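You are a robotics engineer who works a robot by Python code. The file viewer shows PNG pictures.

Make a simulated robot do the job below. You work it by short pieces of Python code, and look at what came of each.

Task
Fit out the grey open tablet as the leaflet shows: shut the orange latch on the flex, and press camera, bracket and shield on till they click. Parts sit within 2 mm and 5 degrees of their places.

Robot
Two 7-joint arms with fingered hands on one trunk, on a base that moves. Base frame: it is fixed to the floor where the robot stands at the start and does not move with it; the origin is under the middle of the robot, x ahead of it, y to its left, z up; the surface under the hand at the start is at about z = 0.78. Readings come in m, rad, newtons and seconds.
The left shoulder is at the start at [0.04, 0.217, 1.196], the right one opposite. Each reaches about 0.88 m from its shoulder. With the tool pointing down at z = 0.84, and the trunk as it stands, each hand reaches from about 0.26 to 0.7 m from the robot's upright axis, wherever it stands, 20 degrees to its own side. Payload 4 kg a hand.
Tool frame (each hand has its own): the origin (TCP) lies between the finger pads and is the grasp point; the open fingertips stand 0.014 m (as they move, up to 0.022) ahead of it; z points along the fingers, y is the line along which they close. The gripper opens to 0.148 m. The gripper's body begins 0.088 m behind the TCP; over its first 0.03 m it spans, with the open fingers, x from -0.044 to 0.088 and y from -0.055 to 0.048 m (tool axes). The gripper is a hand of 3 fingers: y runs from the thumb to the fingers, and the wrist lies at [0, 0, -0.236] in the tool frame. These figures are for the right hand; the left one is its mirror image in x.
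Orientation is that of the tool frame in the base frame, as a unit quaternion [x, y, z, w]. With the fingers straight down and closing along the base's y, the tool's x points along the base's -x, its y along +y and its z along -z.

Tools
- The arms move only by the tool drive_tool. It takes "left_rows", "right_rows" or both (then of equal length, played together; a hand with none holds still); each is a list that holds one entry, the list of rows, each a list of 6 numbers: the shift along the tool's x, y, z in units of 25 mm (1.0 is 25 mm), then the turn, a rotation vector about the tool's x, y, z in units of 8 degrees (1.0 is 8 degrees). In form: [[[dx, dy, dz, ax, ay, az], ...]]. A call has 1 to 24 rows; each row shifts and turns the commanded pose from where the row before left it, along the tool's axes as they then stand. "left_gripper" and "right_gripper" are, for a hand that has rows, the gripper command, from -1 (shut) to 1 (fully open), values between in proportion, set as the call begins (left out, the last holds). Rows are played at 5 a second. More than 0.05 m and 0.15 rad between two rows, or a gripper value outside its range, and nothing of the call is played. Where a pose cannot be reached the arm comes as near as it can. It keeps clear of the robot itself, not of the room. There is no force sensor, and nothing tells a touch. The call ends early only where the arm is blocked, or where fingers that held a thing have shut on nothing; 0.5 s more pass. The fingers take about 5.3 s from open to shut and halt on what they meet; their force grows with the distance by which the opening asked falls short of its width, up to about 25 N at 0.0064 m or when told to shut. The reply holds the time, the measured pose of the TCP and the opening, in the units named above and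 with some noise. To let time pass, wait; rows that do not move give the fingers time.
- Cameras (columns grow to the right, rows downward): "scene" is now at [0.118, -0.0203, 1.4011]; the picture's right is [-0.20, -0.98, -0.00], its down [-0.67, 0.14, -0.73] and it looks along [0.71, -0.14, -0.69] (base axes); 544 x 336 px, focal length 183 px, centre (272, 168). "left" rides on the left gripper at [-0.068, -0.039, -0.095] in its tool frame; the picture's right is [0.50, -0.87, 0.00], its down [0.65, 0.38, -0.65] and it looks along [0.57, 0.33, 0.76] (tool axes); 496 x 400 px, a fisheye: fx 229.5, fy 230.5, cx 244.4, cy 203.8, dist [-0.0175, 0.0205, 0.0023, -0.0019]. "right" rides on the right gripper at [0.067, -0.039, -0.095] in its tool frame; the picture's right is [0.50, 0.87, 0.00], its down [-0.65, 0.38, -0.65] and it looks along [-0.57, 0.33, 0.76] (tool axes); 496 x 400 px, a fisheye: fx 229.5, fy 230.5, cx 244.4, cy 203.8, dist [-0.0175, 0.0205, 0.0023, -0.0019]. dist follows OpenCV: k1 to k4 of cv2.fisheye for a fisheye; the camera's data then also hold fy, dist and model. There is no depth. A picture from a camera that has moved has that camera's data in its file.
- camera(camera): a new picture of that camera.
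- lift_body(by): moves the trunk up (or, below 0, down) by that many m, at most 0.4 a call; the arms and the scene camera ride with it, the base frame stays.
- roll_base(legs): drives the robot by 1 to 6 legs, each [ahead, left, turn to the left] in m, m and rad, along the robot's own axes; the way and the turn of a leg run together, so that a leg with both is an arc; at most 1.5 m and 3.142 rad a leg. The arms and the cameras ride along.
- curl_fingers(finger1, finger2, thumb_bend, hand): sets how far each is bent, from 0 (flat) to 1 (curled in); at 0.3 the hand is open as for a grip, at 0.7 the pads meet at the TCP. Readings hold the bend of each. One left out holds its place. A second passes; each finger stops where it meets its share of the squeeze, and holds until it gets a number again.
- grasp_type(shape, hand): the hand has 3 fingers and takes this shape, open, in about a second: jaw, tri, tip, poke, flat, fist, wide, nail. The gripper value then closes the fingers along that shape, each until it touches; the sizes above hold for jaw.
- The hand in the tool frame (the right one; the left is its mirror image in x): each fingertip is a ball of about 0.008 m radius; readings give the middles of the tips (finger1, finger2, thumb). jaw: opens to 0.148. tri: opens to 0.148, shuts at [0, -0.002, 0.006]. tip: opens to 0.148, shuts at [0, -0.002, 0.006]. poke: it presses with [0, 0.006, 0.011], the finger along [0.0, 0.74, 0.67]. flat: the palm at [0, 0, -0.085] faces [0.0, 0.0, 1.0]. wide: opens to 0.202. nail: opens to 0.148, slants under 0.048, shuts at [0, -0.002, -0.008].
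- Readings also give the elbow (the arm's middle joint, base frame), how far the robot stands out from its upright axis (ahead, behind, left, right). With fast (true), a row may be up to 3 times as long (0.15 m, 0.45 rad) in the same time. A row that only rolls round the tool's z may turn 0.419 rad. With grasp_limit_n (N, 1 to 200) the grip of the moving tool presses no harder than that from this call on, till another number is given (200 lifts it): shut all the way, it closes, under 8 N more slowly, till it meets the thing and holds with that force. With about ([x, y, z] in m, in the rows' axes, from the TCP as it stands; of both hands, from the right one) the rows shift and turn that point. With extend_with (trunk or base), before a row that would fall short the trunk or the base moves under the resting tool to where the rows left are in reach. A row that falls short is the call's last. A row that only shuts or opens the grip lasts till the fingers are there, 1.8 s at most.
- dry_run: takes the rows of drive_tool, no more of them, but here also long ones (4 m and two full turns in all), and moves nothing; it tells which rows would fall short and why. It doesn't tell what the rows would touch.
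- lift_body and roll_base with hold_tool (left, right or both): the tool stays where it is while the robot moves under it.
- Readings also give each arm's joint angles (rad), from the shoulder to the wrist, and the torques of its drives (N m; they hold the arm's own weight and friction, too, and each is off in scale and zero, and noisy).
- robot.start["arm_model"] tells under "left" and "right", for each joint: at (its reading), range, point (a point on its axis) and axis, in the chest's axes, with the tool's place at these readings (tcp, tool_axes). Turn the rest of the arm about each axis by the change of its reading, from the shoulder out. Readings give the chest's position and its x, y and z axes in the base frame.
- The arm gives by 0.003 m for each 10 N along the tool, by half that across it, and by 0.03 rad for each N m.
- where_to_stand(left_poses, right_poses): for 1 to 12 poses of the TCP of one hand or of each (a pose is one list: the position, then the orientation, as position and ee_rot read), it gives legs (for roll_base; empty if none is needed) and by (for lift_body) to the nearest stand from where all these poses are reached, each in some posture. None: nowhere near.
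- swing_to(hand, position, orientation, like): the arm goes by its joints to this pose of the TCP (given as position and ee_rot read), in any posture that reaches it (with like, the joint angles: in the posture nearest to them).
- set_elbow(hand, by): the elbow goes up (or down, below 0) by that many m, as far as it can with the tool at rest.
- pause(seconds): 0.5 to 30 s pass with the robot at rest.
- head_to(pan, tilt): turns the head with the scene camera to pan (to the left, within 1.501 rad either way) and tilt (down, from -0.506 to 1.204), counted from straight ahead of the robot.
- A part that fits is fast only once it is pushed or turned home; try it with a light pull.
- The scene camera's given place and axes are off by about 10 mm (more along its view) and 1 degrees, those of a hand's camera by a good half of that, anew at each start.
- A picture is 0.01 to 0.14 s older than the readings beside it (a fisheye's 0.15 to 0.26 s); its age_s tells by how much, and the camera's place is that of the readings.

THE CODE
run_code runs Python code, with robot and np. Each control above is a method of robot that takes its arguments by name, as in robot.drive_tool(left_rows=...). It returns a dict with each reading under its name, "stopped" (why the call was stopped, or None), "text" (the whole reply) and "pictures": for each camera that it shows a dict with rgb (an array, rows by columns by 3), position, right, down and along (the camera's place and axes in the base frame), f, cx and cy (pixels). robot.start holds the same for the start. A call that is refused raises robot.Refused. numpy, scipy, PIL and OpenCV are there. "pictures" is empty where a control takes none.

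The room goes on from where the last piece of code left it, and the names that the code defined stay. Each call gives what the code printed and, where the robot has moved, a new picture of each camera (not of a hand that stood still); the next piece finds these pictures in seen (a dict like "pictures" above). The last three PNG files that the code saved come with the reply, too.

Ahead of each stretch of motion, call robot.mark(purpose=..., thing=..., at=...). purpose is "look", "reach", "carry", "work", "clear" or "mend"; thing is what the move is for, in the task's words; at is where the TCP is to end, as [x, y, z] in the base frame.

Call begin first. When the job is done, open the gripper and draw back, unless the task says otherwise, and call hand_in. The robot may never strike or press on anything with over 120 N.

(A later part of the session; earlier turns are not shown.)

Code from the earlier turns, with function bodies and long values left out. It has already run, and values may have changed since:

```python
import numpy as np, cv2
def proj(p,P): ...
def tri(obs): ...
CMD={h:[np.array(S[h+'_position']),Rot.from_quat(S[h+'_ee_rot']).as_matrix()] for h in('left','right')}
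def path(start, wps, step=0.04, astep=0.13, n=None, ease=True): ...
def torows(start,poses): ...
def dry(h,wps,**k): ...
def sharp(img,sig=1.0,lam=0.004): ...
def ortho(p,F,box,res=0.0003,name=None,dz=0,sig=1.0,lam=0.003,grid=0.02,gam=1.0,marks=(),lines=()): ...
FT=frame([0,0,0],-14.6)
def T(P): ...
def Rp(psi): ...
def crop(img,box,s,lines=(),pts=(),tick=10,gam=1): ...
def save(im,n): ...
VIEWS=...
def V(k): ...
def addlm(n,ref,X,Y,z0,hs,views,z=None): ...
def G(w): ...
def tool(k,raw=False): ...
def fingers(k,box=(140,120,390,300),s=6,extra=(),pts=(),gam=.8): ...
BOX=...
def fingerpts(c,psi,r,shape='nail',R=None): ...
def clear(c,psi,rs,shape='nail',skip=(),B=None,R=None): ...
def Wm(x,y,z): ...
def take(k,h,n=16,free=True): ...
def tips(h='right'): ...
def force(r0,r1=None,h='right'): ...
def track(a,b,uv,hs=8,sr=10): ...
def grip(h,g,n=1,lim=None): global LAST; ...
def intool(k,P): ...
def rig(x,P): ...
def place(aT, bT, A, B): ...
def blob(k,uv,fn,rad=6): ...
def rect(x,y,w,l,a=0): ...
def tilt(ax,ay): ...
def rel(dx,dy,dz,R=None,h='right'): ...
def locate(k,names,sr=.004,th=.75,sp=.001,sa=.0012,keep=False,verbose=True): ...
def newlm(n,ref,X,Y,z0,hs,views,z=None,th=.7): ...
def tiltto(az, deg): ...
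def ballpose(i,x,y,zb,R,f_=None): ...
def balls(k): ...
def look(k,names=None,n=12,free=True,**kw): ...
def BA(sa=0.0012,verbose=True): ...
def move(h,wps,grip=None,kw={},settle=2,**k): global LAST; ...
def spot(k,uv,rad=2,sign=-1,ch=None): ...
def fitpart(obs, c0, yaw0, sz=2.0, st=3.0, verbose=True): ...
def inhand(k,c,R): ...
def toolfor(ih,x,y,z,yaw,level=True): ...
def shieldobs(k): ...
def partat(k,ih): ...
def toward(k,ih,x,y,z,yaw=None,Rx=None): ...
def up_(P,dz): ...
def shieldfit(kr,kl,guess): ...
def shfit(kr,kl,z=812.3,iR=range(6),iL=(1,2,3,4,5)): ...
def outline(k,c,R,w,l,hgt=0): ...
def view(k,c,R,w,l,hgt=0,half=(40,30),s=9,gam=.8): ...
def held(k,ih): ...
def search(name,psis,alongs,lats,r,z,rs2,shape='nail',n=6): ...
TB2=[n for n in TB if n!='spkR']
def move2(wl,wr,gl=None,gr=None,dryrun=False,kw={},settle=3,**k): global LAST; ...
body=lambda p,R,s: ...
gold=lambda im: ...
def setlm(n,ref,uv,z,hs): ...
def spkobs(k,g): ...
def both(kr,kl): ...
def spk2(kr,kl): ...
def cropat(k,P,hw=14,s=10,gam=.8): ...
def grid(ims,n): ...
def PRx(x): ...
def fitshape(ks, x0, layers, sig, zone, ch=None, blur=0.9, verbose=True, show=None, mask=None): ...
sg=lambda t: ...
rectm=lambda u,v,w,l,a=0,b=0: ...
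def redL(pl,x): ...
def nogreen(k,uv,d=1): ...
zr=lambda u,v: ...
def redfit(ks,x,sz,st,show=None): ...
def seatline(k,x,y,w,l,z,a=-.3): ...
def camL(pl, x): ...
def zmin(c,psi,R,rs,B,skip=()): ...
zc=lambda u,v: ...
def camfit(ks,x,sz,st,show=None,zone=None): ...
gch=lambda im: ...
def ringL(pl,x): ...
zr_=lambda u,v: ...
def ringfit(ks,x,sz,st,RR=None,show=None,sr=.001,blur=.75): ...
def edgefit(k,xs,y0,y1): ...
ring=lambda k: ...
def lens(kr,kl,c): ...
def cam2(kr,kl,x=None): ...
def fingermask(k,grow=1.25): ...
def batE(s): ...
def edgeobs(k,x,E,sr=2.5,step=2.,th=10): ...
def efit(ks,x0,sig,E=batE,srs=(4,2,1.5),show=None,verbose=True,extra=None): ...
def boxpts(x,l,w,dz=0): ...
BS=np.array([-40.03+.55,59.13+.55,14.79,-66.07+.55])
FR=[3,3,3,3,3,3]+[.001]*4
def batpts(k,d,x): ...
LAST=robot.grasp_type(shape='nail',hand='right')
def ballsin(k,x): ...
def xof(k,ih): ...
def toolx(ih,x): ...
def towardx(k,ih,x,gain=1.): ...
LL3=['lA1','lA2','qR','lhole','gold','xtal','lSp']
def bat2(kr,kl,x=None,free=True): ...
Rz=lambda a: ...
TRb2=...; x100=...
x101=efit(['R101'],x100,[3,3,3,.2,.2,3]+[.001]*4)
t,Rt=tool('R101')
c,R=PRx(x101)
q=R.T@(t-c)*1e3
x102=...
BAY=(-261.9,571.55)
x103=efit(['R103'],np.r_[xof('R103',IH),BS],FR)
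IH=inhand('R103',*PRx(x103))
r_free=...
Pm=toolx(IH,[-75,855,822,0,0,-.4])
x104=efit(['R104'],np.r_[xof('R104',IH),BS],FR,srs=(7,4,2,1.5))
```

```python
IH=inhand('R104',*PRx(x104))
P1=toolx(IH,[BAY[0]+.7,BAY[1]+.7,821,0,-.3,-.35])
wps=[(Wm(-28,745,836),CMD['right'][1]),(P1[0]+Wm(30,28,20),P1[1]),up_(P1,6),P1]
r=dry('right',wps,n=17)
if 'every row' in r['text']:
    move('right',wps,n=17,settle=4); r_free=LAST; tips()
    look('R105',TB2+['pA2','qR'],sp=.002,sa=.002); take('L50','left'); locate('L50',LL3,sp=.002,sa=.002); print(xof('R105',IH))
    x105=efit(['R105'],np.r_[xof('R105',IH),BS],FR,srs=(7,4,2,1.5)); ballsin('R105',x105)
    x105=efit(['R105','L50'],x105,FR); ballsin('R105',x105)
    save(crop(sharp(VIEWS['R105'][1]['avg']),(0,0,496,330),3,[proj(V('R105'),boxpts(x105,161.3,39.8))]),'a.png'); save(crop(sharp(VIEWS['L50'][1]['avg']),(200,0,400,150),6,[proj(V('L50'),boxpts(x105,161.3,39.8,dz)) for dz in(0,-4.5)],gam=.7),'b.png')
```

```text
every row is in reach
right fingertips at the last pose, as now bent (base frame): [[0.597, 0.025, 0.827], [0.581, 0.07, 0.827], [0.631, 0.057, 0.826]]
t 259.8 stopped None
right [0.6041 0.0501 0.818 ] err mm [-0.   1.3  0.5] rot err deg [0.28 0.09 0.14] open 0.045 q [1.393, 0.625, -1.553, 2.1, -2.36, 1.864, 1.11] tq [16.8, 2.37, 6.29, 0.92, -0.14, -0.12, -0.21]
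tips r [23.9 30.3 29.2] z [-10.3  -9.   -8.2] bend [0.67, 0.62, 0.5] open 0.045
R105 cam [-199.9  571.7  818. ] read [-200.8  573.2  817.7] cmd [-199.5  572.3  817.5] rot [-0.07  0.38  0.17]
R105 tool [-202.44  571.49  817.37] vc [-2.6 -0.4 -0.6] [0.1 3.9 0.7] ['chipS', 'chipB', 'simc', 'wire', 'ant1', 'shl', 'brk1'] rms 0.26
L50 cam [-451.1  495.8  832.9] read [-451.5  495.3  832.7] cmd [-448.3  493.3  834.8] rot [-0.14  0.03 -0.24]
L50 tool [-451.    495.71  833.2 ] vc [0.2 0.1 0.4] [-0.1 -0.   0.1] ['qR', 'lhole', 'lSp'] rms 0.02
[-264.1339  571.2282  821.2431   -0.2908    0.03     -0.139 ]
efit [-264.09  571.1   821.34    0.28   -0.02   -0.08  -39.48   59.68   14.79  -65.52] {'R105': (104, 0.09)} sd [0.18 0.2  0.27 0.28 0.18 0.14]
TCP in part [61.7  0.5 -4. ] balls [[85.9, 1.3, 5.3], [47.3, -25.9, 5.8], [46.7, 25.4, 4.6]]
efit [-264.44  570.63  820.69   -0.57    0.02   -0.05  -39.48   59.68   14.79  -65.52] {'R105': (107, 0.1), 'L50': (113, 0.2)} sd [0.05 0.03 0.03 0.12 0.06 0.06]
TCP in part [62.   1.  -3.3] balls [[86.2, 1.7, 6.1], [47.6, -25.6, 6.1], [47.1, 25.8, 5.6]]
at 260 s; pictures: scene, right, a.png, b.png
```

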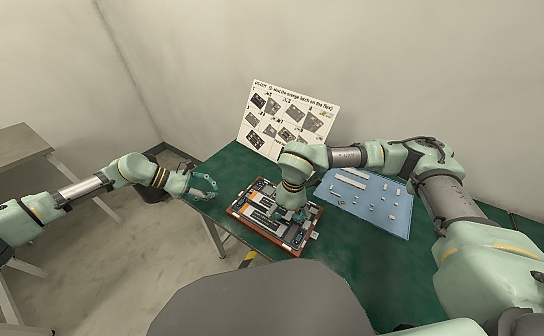

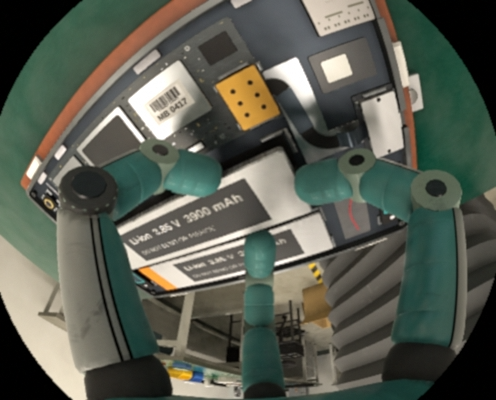

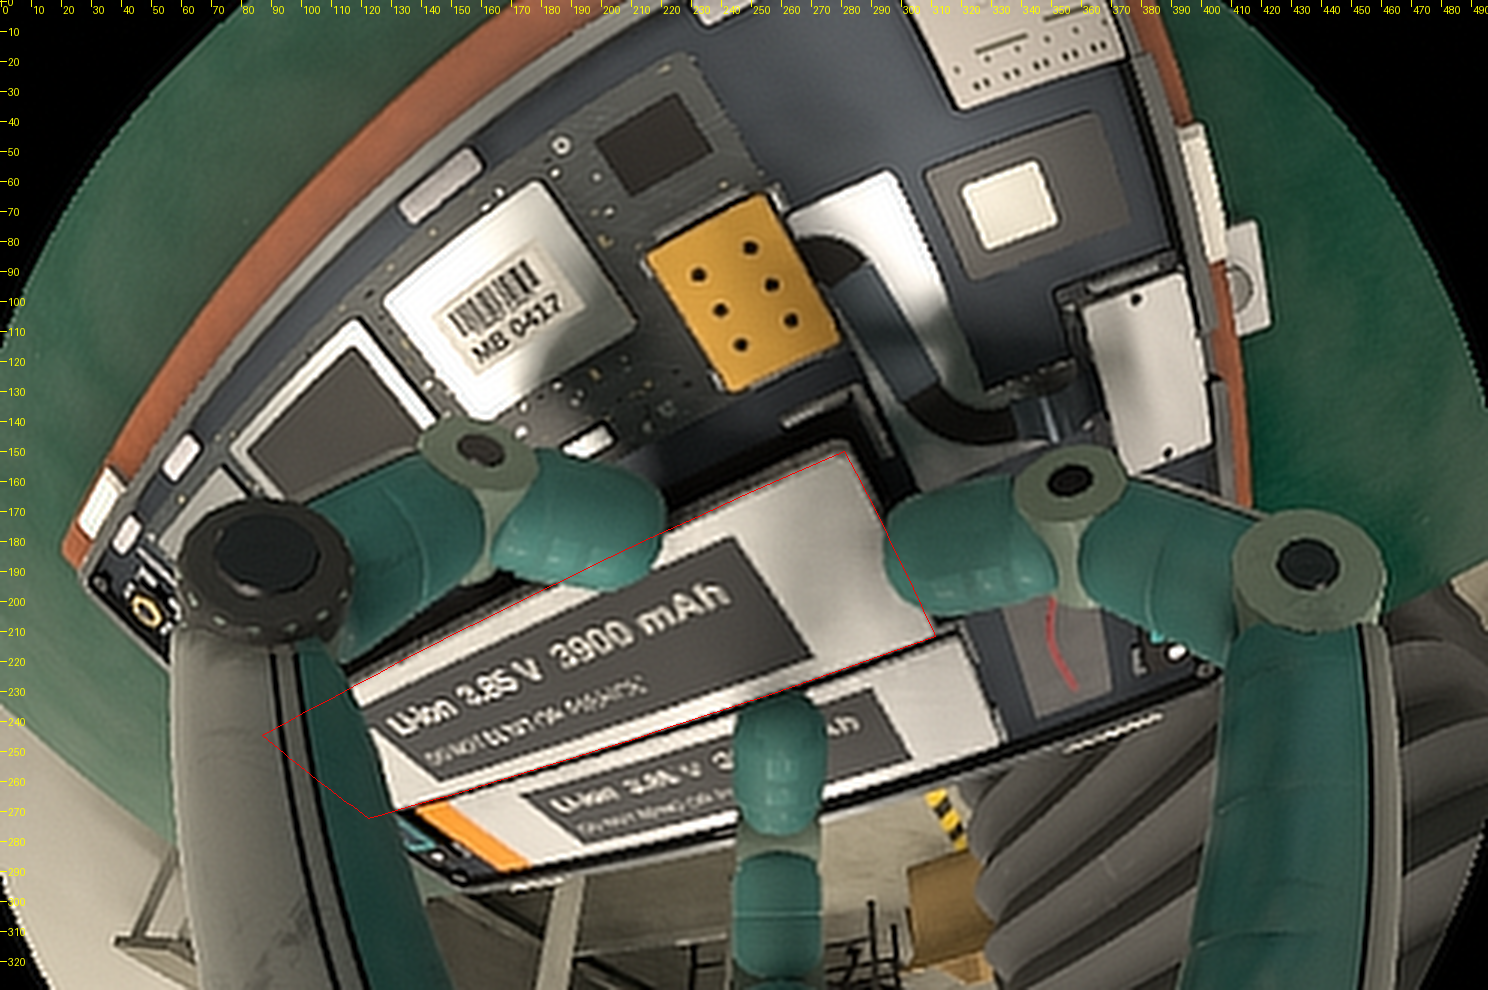

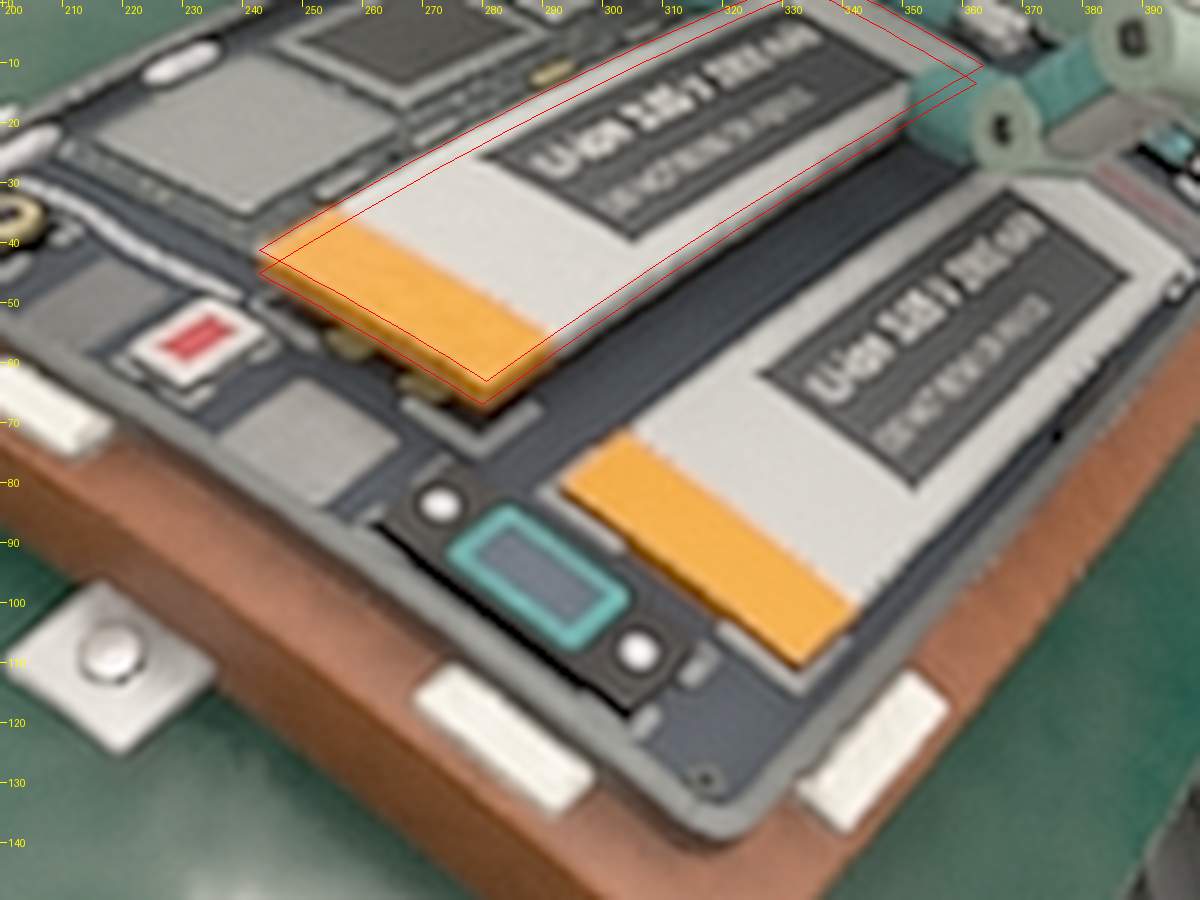

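```python
for n,(x,y,z,hs) in {'yS':(-186.8,614.2,.8115,(7,9)),'yC':(-146.4,609.5,.8075,(8,8)),'yB':(-186.4,638.7,.8079,(9,8)),'yL':(-221,629.8,.809,(11,8)),'yK':(-133.5,591,.8114,(4,4))}.items(): addlm(n,'R105',x,y,z,hs,[])
RLb=['yS','yC','yB','yL','yK']
addlm('lCam','L49',-354.2,636.2,.811,(7,7),[]); addlm('lBo','L49',-333,535,.8098,(12,7),[]); addlm('lBl','L49',-298,507,.8098,(10,8),[]); addlm('lCpu','L49',-278,617,.8095,(10,9),[])
LL3=['qR','lhole','lSp','lCam','lBo','lBl','lCpu']; locate('L50',LL3,sp=.002,sa=.002)
x105=efit(['R105','L50'],x105,FR); IH=inhand('R105',*PRx(x105))
move('right',[towardx('R105',IH,[*BAY,813.0,0,-.1,-.35],.45)],n=3,settle=3); r_free=LAST
x106=bat2('R106','L51'); print(balls('R106'))
```

```text
L50 tool [-450.92  495.76  833.12] vc [0.3 0.2 0.3] [0.  0.2 0.1] ['qR', 'lhole', 'lSp', 'lCam', 'lBo', 'lBl', 'lCpu'] rms 0.04
efit [-264.45  570.61  820.67   -0.6     0.02   -0.07  -39.48   59.68   14.79  -65.52] {'R105': (106, 0.1), 'L50': (113, 0.2)} sd [0.05 0.03 0.03 0.12 0.07 0.06]
t 261.0 stopped None
right [0.6027 0.0505 0.8096] err mm [-1.4  2.7 -0.3] rot err deg [ 0.23  0.03 -0.07] open 0.045 q [1.382, 0.62, -1.567, 2.101, -2.384, 1.862, 1.127] tq [16.85, 2.34, 6.13, 0.59, -0.1, -0.05, -0.22]
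R106 cam [-199.7  572.2  809.1] read [-200.8  571.7  809.3] cmd [-198.5  572.5  809.9] rot [-0.09  0.15  0.05]
R106 tool [-200.36  571.43  809.41] vc [-0.8 -0.8 -0. ] [-0.1  0.2 -0.1] ['yS', 'yC', 'yB', 'yL', 'yK'] rms 0.03
L51 cam [-451.1  495.8  832.9] read [-451.3  495.2  832.7] cmd [-448.3  493.3  834.8] rot [-0.14  0.03 -0.25]
L51 tool [-450.85  495.78  833.16] vc [0.4 0.3 0.4] [0.1 0.3 0.1] ['qR', 'lhole', 'lSp', 'lCam', 'lBo', 'lBl', 'lCpu'] rms 0.06
efit [-262.39  571.03  812.46    0.24   -0.18   -0.59  -39.48   59.68   14.79  -65.52] {'R106': (107, 0.1), 'L51': (130, 0.2)} sd [0.05 0.03 0.03 0.11 0.05 0.05]
TCP in part [62.   1.  -3.2] balls [[86.2, 1.8, 6.2], [47.6, -25.5, 6.1], [47.0, 25.8, 5.6]]
bottom corners [[-0.6, -0.2, 2.3], [-0.4, -0.2, 2.5], [-0.6, -0.8, 2.8], [-0.4, -0.8, 3.0]]
[[-176.2  571.9  810.9]
 [-215.   545.   810.6]
 [-215.1  596.4  810.4]]
at 261 s; pictures: scene, right, a.png
```

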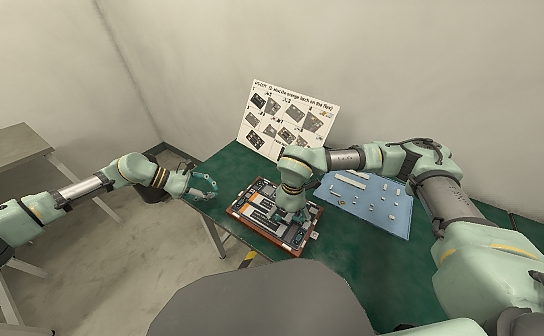

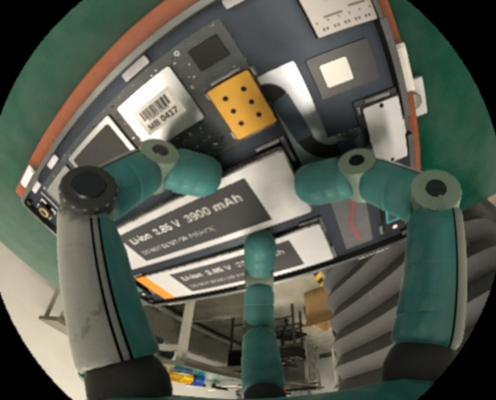

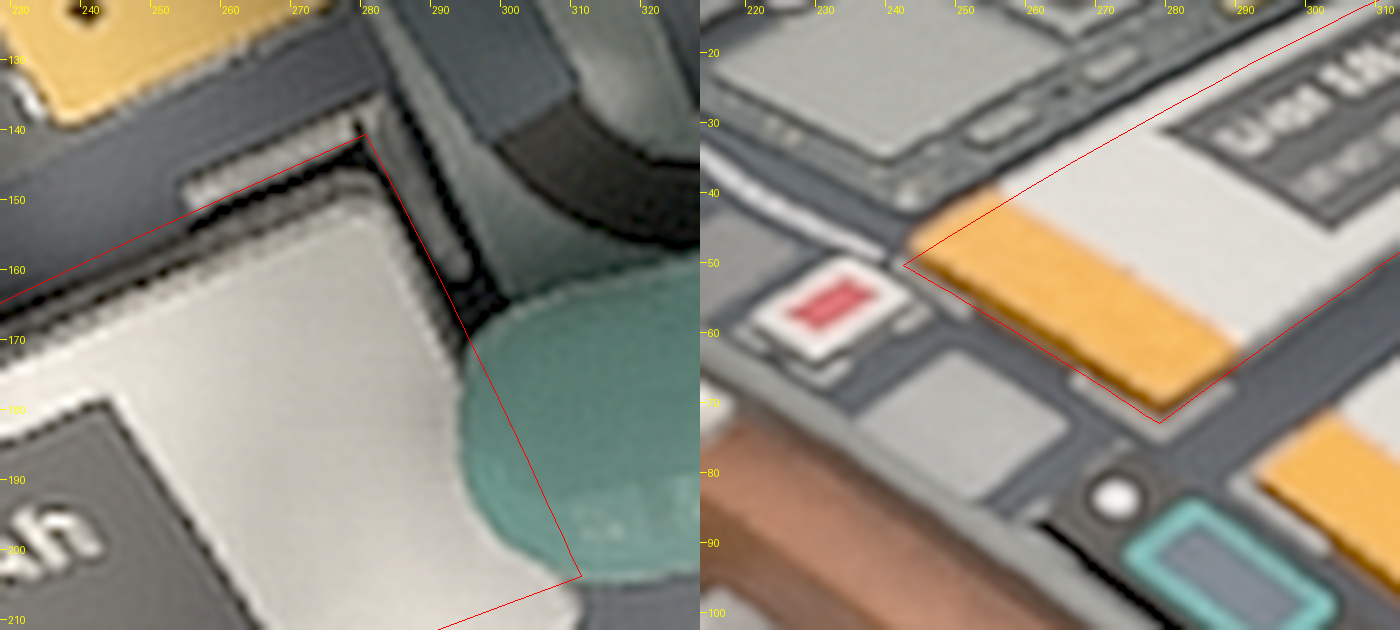

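```python
move('right',[rel(.5,.6,-2.4)],n=2,settle=3)
x107=bat2('R107','L52'); force(r_free); print(balls('R107'))
```

```text
t 262.1 stopped None
right [0.6029 0.0483 0.8097] err mm [-1.6  1.1  2.2] rot err deg [0.23 0.03 0.09] open 0.0448 q [1.379, 0.623, -1.567, 2.107, -2.386, 1.861, 1.129] tq [15.86, 2.82, 5.37, 1.04, 0.11, 0.32, -0.19]
R107 cam [-198.3  572.   809.4] read [-198.7  572.5  809.4] cmd [-198.   573.1  807.5] rot [-0.1   0.16  0.08]
R107 tool [-198.99  571.64  808.22] vc [-0.7 -0.9 -0.4] [-0.3  0.3 -0.7] ['yS', 'yC', 'yB', 'yL', 'yK'] rms 0.05
L52 cam [-451.4  495.6  832.9] read [-451.6  495.2  832.6] cmd [-448.3  493.3  834.8] rot [-0.13  0.02 -0.23]
L52 tool [-451.08  495.58  833.17] vc [0.4 0.2 0.4] [-0.   0.2 -0.1] ['qR', 'lhole', 'lSp', 'lCam', 'lBo', 'lBl', 'lCpu'] rms 0.06
efit [-261.21  571.31  810.95    0.12   -0.68   -0.66  -39.48   59.68   14.79  -65.52] {'R107': (106, 0.1), 'L52': (130, 0.2)} sd [0.05 0.03 0.03 0.11 0.05 0.05]
TCP in part [62.2  1.  -3.5] balls [[86.5, 1.8, 5.7], [47.9, -25.5, 6.0], [47.2, 25.8, 5.6]]
bottom corners [[0.6, 0.2, 0.2], [0.9, 0.2, 0.2], [0.6, -0.7, 2.1], [0.8, -0.7, 2.1]]
force on hand [-1.7  0.1  1.1] resid [-0.19  0.08  0.02  0.29 -0.07  0.01  0.03]
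[[-174.8  572.1  809.7]
 [-213.7  545.2  809.5]
 [-213.8  596.6  809.2]]
at 262 s; pictures: scene, a.png
```

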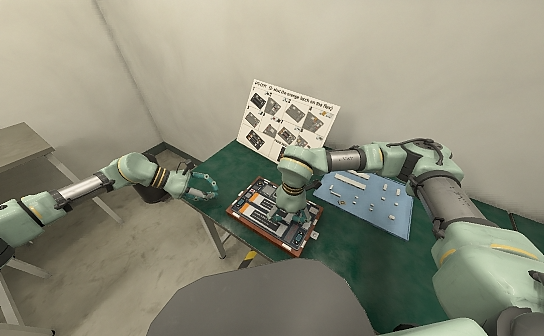

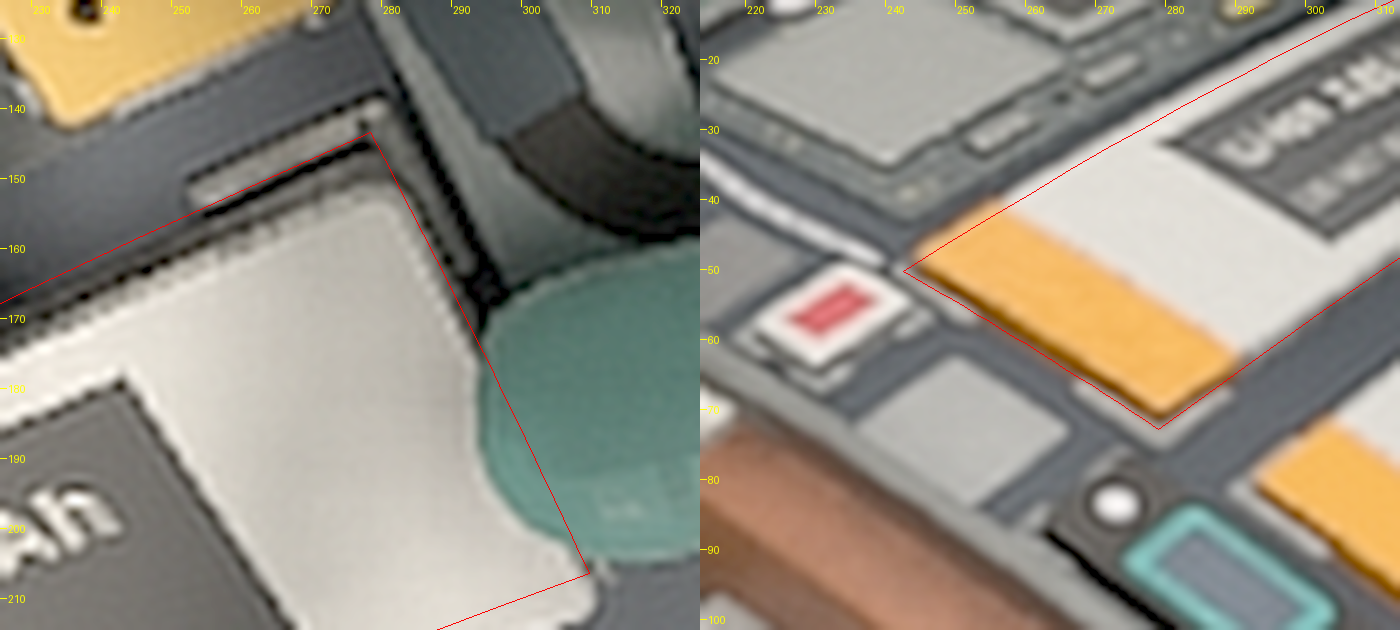

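```python
move('right',[rel(-1.1,.7,-.6)],n=2,settle=3)
x108=bat2('R108','L53'); force(r_free); print(balls('R108'))
```

```text
t 263.2 stopped None
right [0.6039 0.0481 0.8085] err mm [-1.6  0.   1.6] rot err deg [0.23 0.03 0.09] open 0.0447 q [1.377, 0.621, -1.569, 2.1, -2.388, 1.859, 1.127] tq [17.13, 1.24, 5.97, 1.25, -0.05, 0.09, -0.15]
R108 cam [-198.9  572.8  806.7] read [-198.8  573.5  808.2] cmd [-199.1  573.8  806.9] rot [-0.02  0.22 -0.05]
R108 tool [-199.8   572.27  806.52] vc [-0.9 -1.  -0.6] [-0.4  0.4  0.7] ['yS', 'yC', 'yB', 'yL', 'yK'] rms 0.07
L53 cam [-451.   495.9  832.9] read [-451.4  495.3  832.6] cmd [-448.3  493.3  834.8] rot [-0.14  0.03 -0.26]
L53 tool [-451.07  495.85  832.99] vc [0.1 0.2 0.2] [-0.   0.2  0.2] ['qR', 'lhole', 'lSp', 'lCam', 'lBo', 'lBl', 'lCpu'] rms 0.04
efit [-261.88  571.68  809.97    0.5     0.15   -0.43  -39.48   59.68   14.79  -65.52] {'R108': (105, 0.1), 'L53': (130, 0.2)} sd [0.05 0.03 0.03 0.12 0.05 0.05]
TCP in part [62.1  1.  -3.3] balls [[86.9, 2.2, 6.2], [47.6, -25.4, 6.1], [47.1, 25.9, 5.4]]
bottom corners [[-0.0, 0.3, 0.2], [0.0, 0.3, 0.6], [-0.0, 0.1, -0.2], [0.0, 0.1, 0.1]]
force on hand [-0.3  0.9 -0.6] resid [ 0.32 -0.84 -0.24  0.36 -0.15  0.1   0.07]
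[[-175.   573.2  808. ]
 [-214.5  545.9  807.7]
 [-214.5  597.2  807.5]]
at 263 s; pictures: scene, a.png
```

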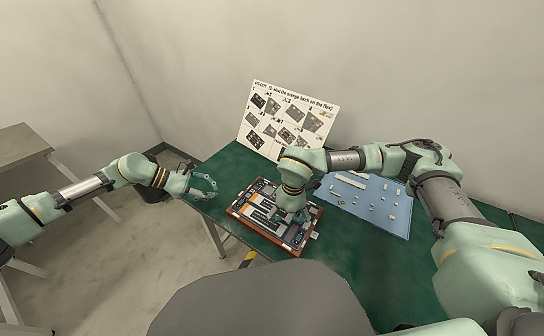

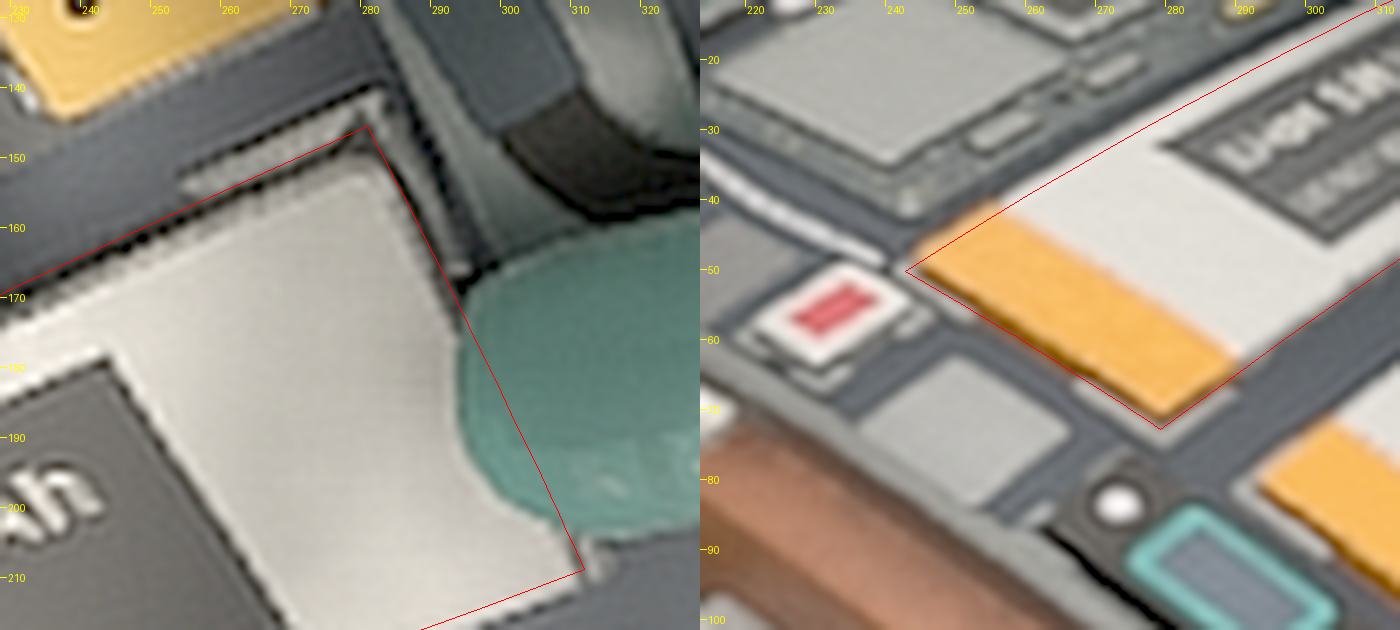

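```python
robot.mark(purpose='clear',thing='battery',at=[float(x) for x in CMD['right'][0]+[0,0,.025]])
move('right',[rel(0,0,2.4)],grip=G(0.048),n=2,settle=2); tips()
x109=bat2('R109','L54',[*BAY,809.9,0,0,-.35]); force(r_free); print(balls('R109'))
ks=['R82','R83','R84','R87','R60','R52','R54','R44','R69','R89']
save(grid([cropat(k,Wm(-65,741.5,784),28,5) for k in ks],5),'b.png')
ks=[k for k in VIEWS if (lambda u,C:30<u[0]<466 and 30<u[1]<370 and np.hypot(u[0]-244,u[1]-204)<250 and np.linalg.norm(C-[-120,636,808])<220)(proj(V(k),Wm(-120,636,808)),T(V(k)['position'])*1e3)]
print([(k,np.round(T(V(k)['position'])*1e3).astype(int).tolist()) for k in ks])
save(grid([cropat(k,Wm(-120,636,808),30,4) for k in ks[:24]],6),'c.png')
```

```text
t 264.5 stopped None
right [0.6043 0.0482 0.81  ] err mm [-1.2  0.1  0.7] rot err deg [ 0.25 -0.13 -0.07] open 0.0482 q [1.382, 0.621, -1.566, 2.096, -2.381, 1.861, 1.121] tq [17.0, 2.4, 5.92, 0.77, -0.08, 0.01, -0.18]
tips r [30.6 32.6 30.6] z [-7.7 -8.2 -8.2] bend [0.62, 0.61, 0.5] open 0.0482
R109 cam [-199.5  574.6  809.9] read [-199.   573.8  809.7] cmd [-199.1  573.8  809.3] rot [-0.09  0.17  0.05]
R109 tool [-200.89  573.69  809.33] vc [-1.7 -0.4 -0.3] [-0.1  0.2 -0.2] ['yS', 'yC', 'yB', 'yL', 'yK'] rms 0.04
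L54 cam [-451.2  495.6  832.9] read [-451.4  495.2  832.7] cmd [-448.3  493.3  834.8] rot [-0.14  0.04 -0.24]
L54 tool [-450.95  495.72  833.16] vc [0.3 0.3 0.4] [-0.   0.2  0.1] ['qR', 'lhole', 'lSp', 'lCam', 'lBo', 'lBl', 'lCpu'] rms 0.04
efit [-262.43  571.74  809.67   -0.37    0.18   -0.42  -39.48   59.68   14.79  -65.52] {'R109': (113, 0.1), 'L54': (130, 0.2)} sd [0.05 0.03 0.03 0.12 0.05 0.05]
TCP in part [61.5  2.4 -0.1] balls [[92.3, 3.5, 6.6], [46.3, -26.4, 8.1], [46.0, 28.5, 9.0]]
bottom corners [[-0.6, 0.3, 0.2], [-0.5, 0.3, -0.0], [-0.6, 0.1, -0.3], [-0.5, 0.1, -0.5]]
force on hand [-0.3 -0.  -0. ] resid [ 0.21 -0.03 -0.13  0.15 -0.03 -0.01  0.04]
[[-170.1  574.5  808. ]
 [-216.3  545.   809.8]
 [-216.2  599.9  810.3]]
[('L4', [-140, 653, 942]), ('R11', [-81, 622, 913]), ('R12', [-82, 624, 904]), ('R13', [-84, 623, 902]), ('R14', [-85, 622, 901]), ('R15', [-80, 623, 921]), ('R16', [-139, 668, 912]), ('R21', [-122, 668, 907]), ('R25', [-124, 580, 908]), ('R26', [-121, 583, 902]), ('R27', [-122, 582, 901]), ('R28', [-123, 581, 901]), ('R29', [-123, 581, 899]), ('R30', [-123, 582, 899]), ('R31', [-123, 581, 898]), ('R32', [-123, 582, 900]), ('R33', [-123, 586, 905]), ('R34', [-123, 584, 900]), ('R35', [-122, 584, 908]), ('R39', [-72, 536, 907]), ('R40', [-71, 539, 901]), ('R41', [-72, 539, 900]), ('R42', [-70, 547, 907]), ('R43', [-69, 545, 908]), ('R47', [-69, 485, 906]), ('R48', [-77, 485, 905]), ('R49', [-78, 484, 903]), ('R50', [-77, 484, 903]), ('R51', [-68, 500, 912])]
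at 265 s; pictures: scene, right, a.png, b.png, c.png
```

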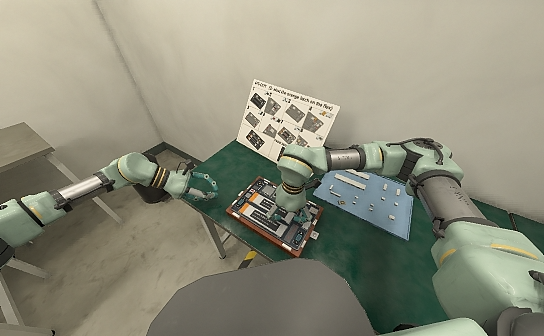

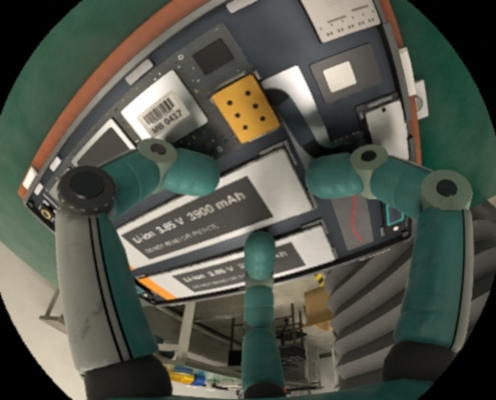

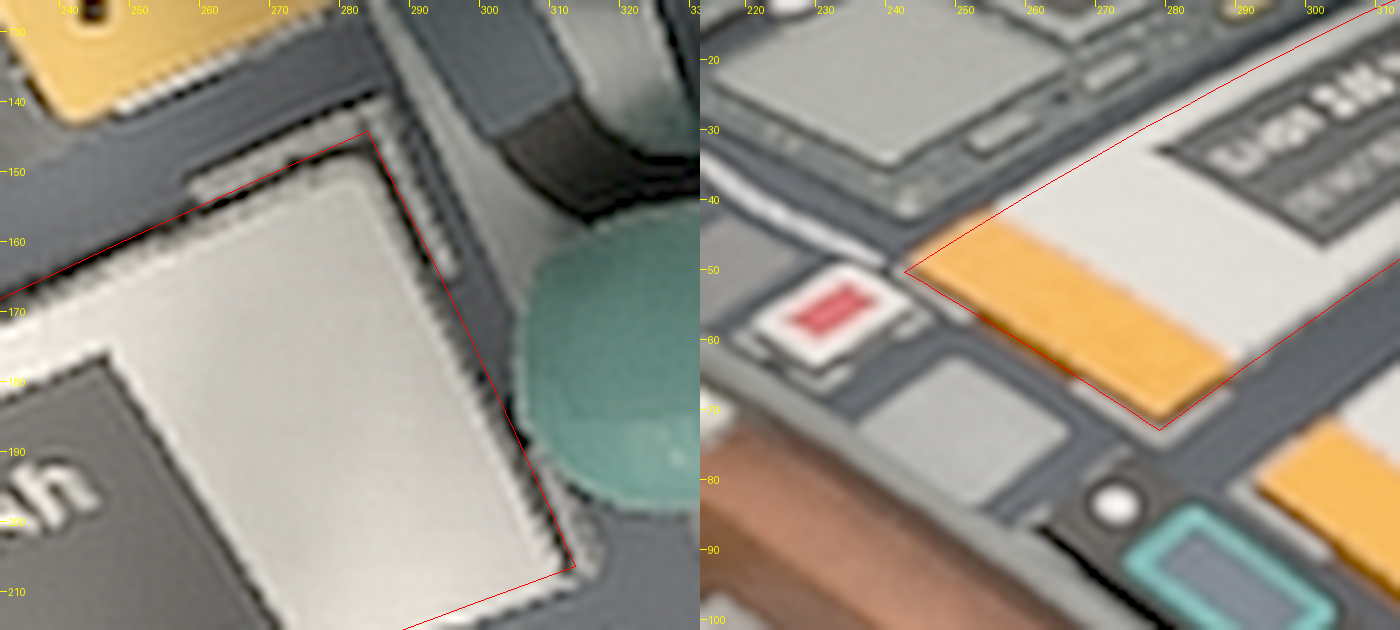

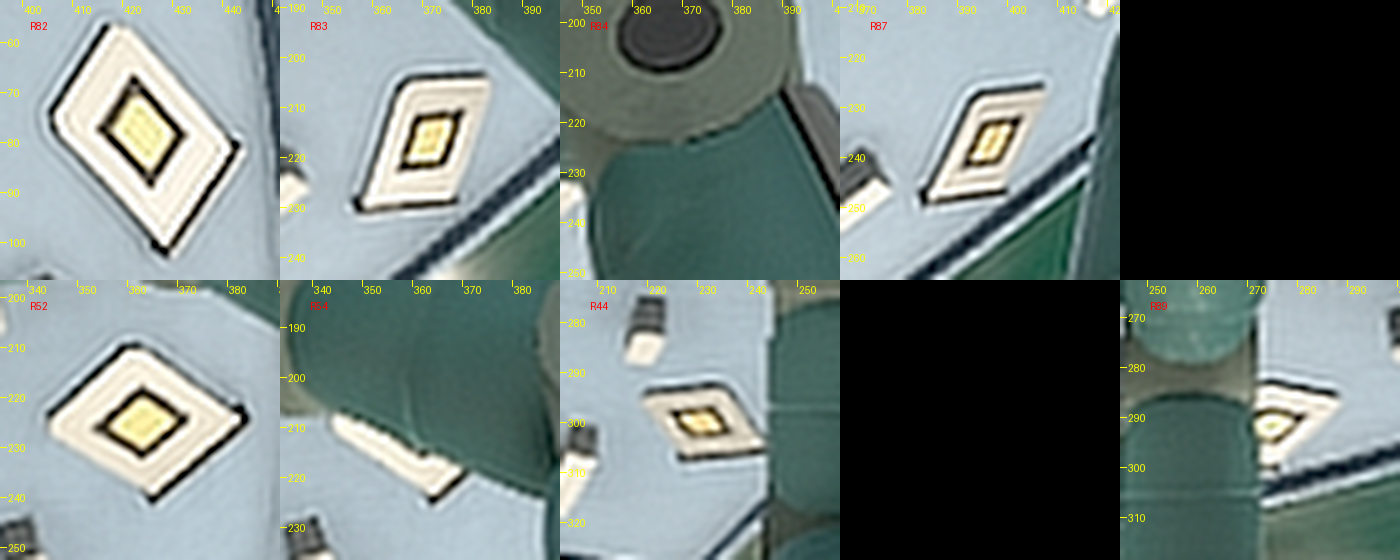

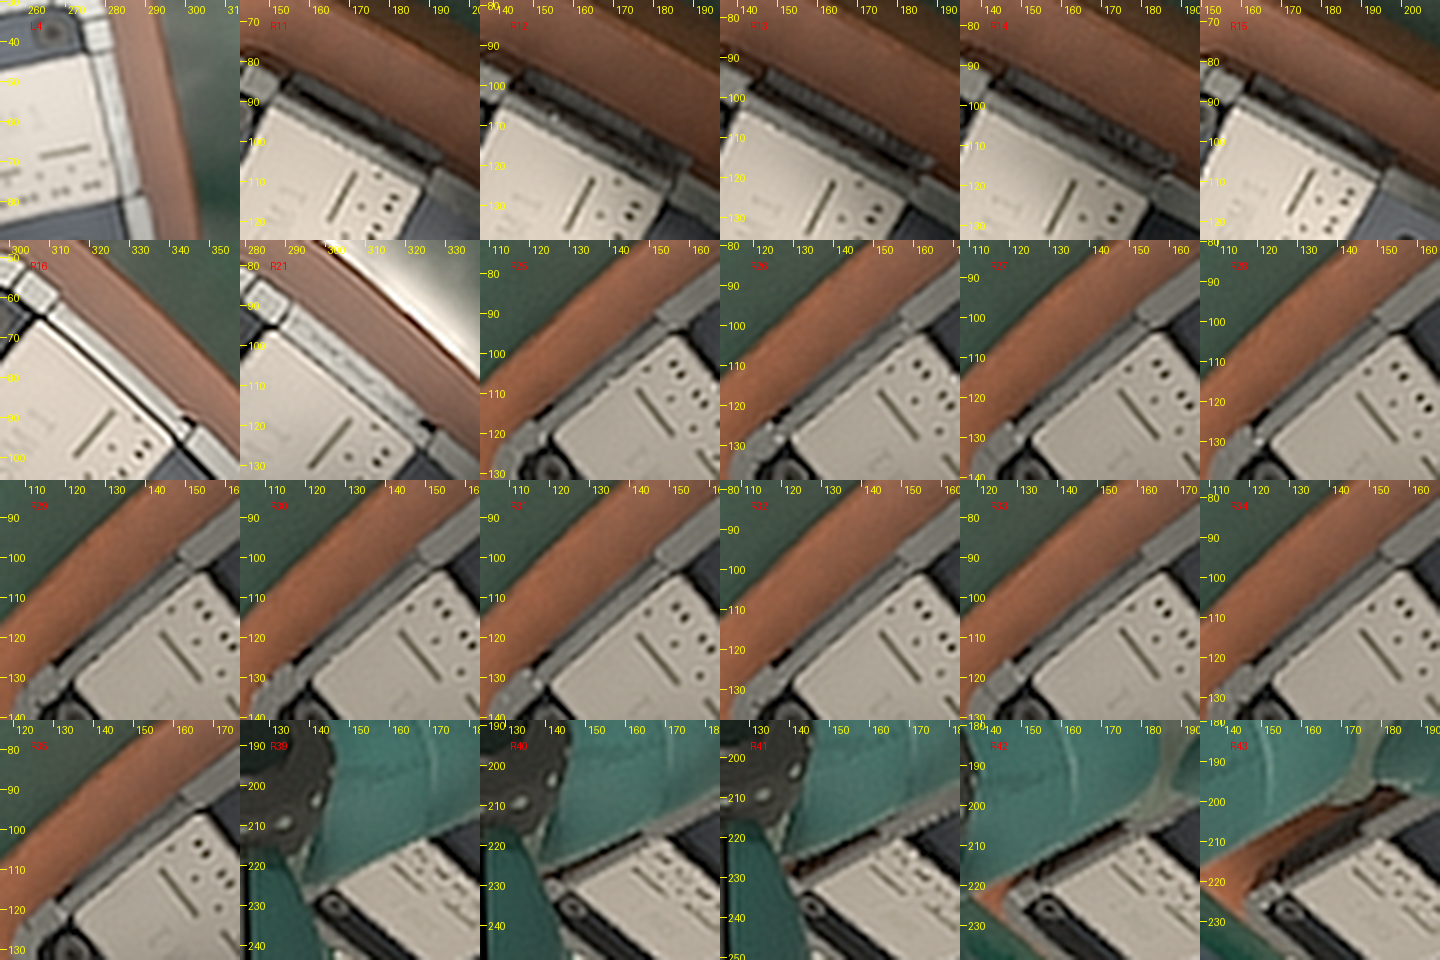

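```python
ks=['R11','R12','R13','R14']
box=(-.132,-.106,.618,.654)
top=lambda kk,z:np.mean([ortho(V(k),FT,box,.00005,None,dz=z/1e3-FT[0][2],grid=.002,gam=.55) for k in kk],0).astype(np.uint8)
save(np.hstack([top(['R21'],811),top(['R26','R27','R28','R29','R30'],811),top(ks,811)]),'a.png')
FW=(Wm(-119.5,0,0),FT[2],np.array([0,0,1.]))
side=lambda kk:np.mean([ortho(V(k),FW,(.618,.654,.798,.820),.00005,None,grid=.002,gam=.5) for k in kk],0).astype(np.uint8)
save(np.vstack([np.hstack([side(ks),side(['R43'])]),np.hstack([side(['R52','R53']),side(['R44','R45','R46'])])]),'b.png')
kk=['R82','R83','R87','R52','R86']
X,e=tri([(V(k),spot(k,proj(V(k),Wm(-64,741.5,785)),5,1,lambda im:im[...,0]+im[...,1]-2*im[...,2])) for k in kk]); print(T(X)*1e3,e); SIM0=T(X)*1e3
save(np.hstack([ortho(V(k),FT,(-.088,-.044,.72,.762),.00009,None,dz=X[2]-FT[0][2],grid=.005,gam=1.3) for k in('R82','R83','R52')]),'c.png')
```

```text
[-62.7287 742.2431 785.5949] [array([ 0.2, -0.4]), array([0. , 0.1]), array([ 0. , -0.1]), array([-0.2, -0. ]), array([-0.3,  0.2])]
at 265 s; pictures: a.png, b.png, c.png
```

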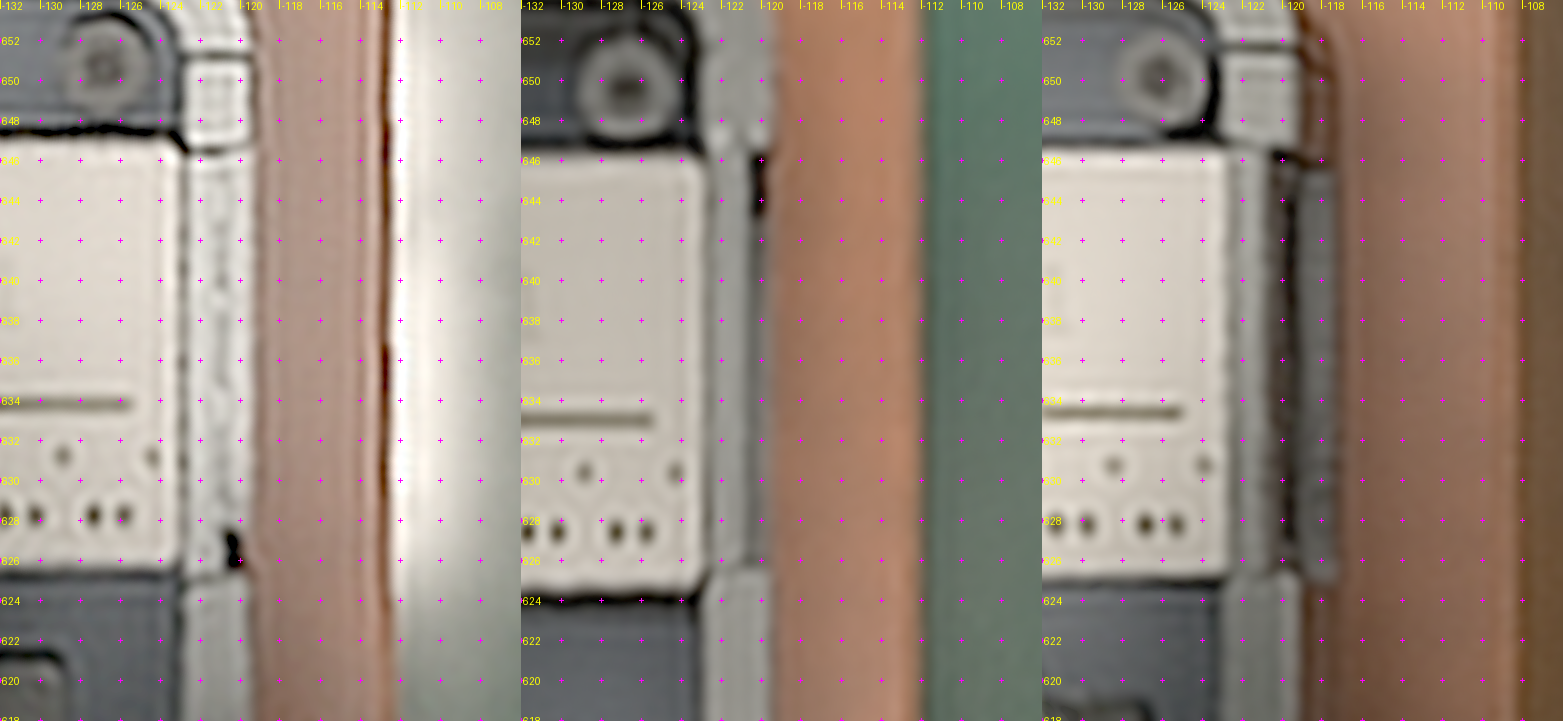

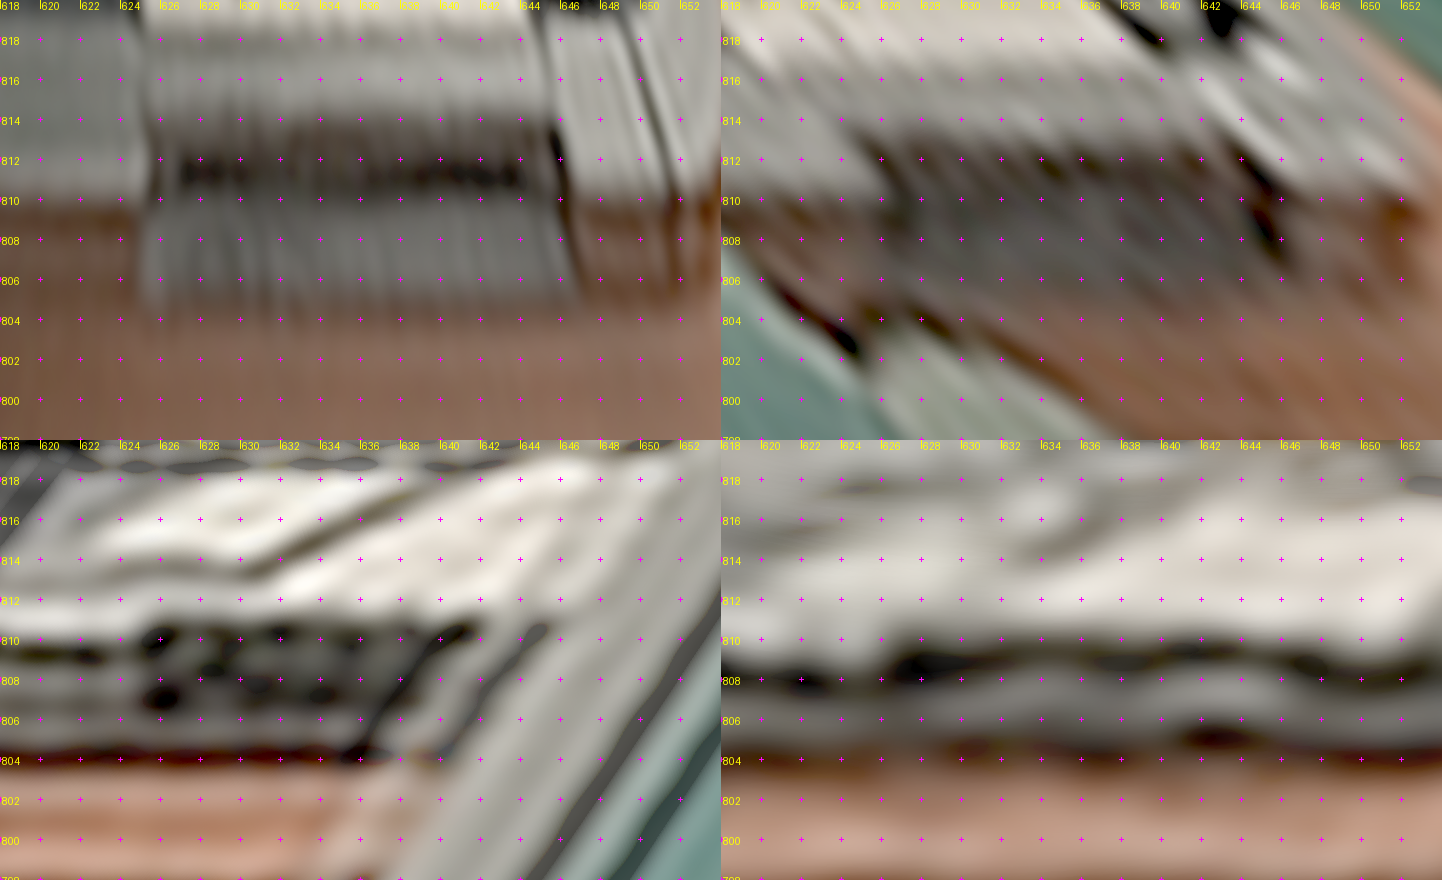

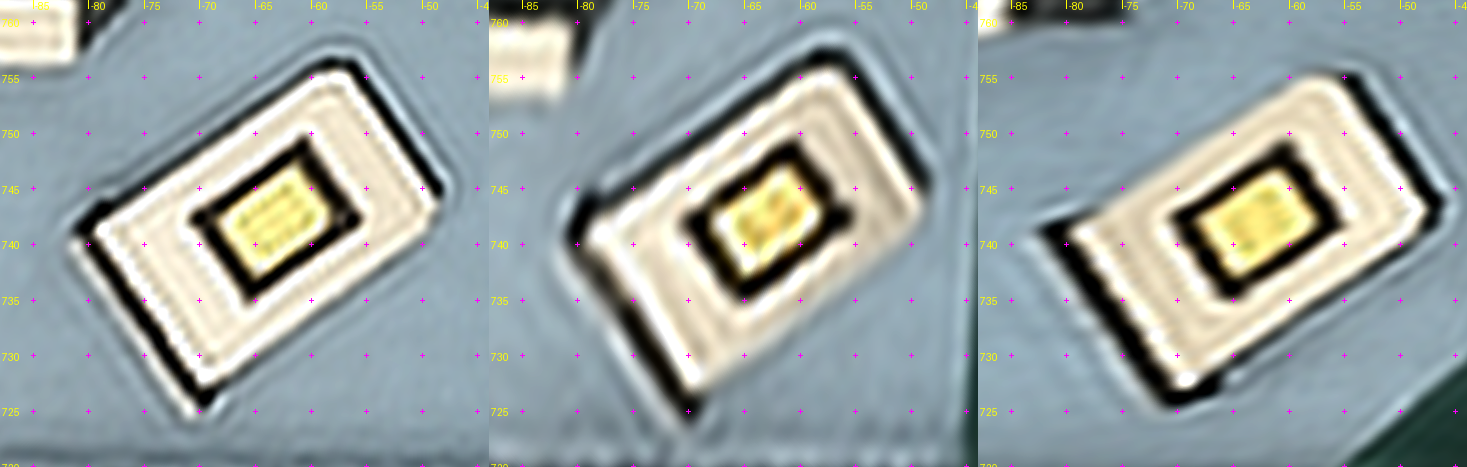

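```python
PLk=(Wm(-176,636,826),tiltto(0,42)@Rp(60))
print(fingerpts(T(PLk[0])*1e3,0,20,'nail',PLk[1])[:,2].min()-9)
def dryl(wps,start=None,h='right',n=24):
    r=robot.dry_run(**{h+'_rows':[torows(CMD[h],path(CMD[h],wps,n=n,ease=False))]}); print(r['text'][:600]); return r
pre=[rel(0,0,18),PLk]
dryl(pre)
for psi in(-27,-22):
    print('psi',psi); dryl(pre+[(Wm(-100,700,835),Rp(20)),(Wm(-68,739,800),Rp(psi)),(Wm(-68,739,783),Rp(psi))])
print('psi0 at slot'); dryl([rel(0,0,18),(Wm(-90,636,830),Rp(30)),(Wm(-90,636,807),Rp(0)),(Wm(-135,636,811),tiltto(0,12)@Rp(0))])
print('psi120 at slot'); dryl([rel(0,0,18),(Wm(-90,636,807),Rp(120)),(Wm(-135,636,811),tiltto(0,12)@Rp(120))])
SB={'wallN':(-121.3,575,3.4,101,0,811),'wallF':(-121.3,652,3.4,11,0,811),'lintel':(-122,636,2.2,21,0,811),'clamp':(-116,602,6.5,24,0,807.5),'jig':(-150,575,75,190,0,804.3)}
for X in(-98,-100,-102,-104,-106): print(X,[clear([X,636,806.6],120,[16],B=SB,R=tiltto(0,tl)@Rp(120))[0] for tl in(-3,0,3)])
BOX['b10']=(-97.3,762.5,39.5,6.5,0,791); BOX['sim']=(-64.7,740.9,28.3,16.5,33,785.6)
for n in('bat1','bat2','cam'): BOX.pop(n,None)
e=np.array([np.cos(np.radians(33)),np.sin(np.radians(33))])
for s in(-12,-9,-6,-3,0,5): print(s,clear([*(SIM0[:2]+s*e),782.9],-27,[16,19],skip=['sim']))
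```

```text
815.4221383333311
every row is in reach
right fingertips at the last pose, as now bent (base frame): [[0.628, 0.0, 0.822], [0.663, 0.028, 0.854], [0.68, -0.013, 0.822]]
psi -27
every row is in reach
right fingertips at the last pose, as now bent (base frame): [[0.721, -0.091, 0.791], [0.763, -0.127, 0.791], [0.71, -0.143, 0.791]]
psi -22
every row is in reach
right fingertips at the last pose, as now bent (base frame): [[0.718, -0.092, 0.792], [0.763, -0.124, 0.791], [0.712, -0.145, 0.791]]
psi0 at slot
every row is in reach
right fingertips at the last pose, as now bent (base frame): [[0.625, -0.01, 0.823], [0.678, -0.023, 0.823], [0.64, -0.06, 0.813]]
psi120 at slot
every row is in reach
right fingertips at the last pose, as now bent (base frame): [[0.64, -0.06, 0.813], [0.624, -0.008, 0.823], [0.677, -0.022, 0.823]]
-98 [('wallN', 1.5), ('clamp', 2.3), ('clamp', 3.0)]
-100 [('wallN', 0.5), ('wallN', 1.5), ('wallN', 2.5)]
-102 [('wallN', -0.5), ('wallN', 0.4), ('wallN', 1.2)]
-104 [('wallN', -1.6), ('wallN', -0.8), ('wallN', 0.0)]
-106 [('wallN', -2.6), ('wallN', -1.9), ('wallN', -1.2)]
-12 [('b10', -4.3), ('rimN', -1.2), ('b9', 30.3)]
-9 [('b10', -1.9), ('rimN', -0.4), ('b9', 27.7)]
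-6 [('b10', 0.5), ('rimN', 0.5), ('b9', 25.1)]
-3 [('rimN', 1.3), ('b10', 3.0), ('b9', 22.6)]
0 [('rimN', 2.2), ('b10', 5.5), ('b9', 20.0)]
5 [('rimN', 3.7), ('b10', 9.8), ('b9', 15.8)]
at 265 s; pictures: scene
```

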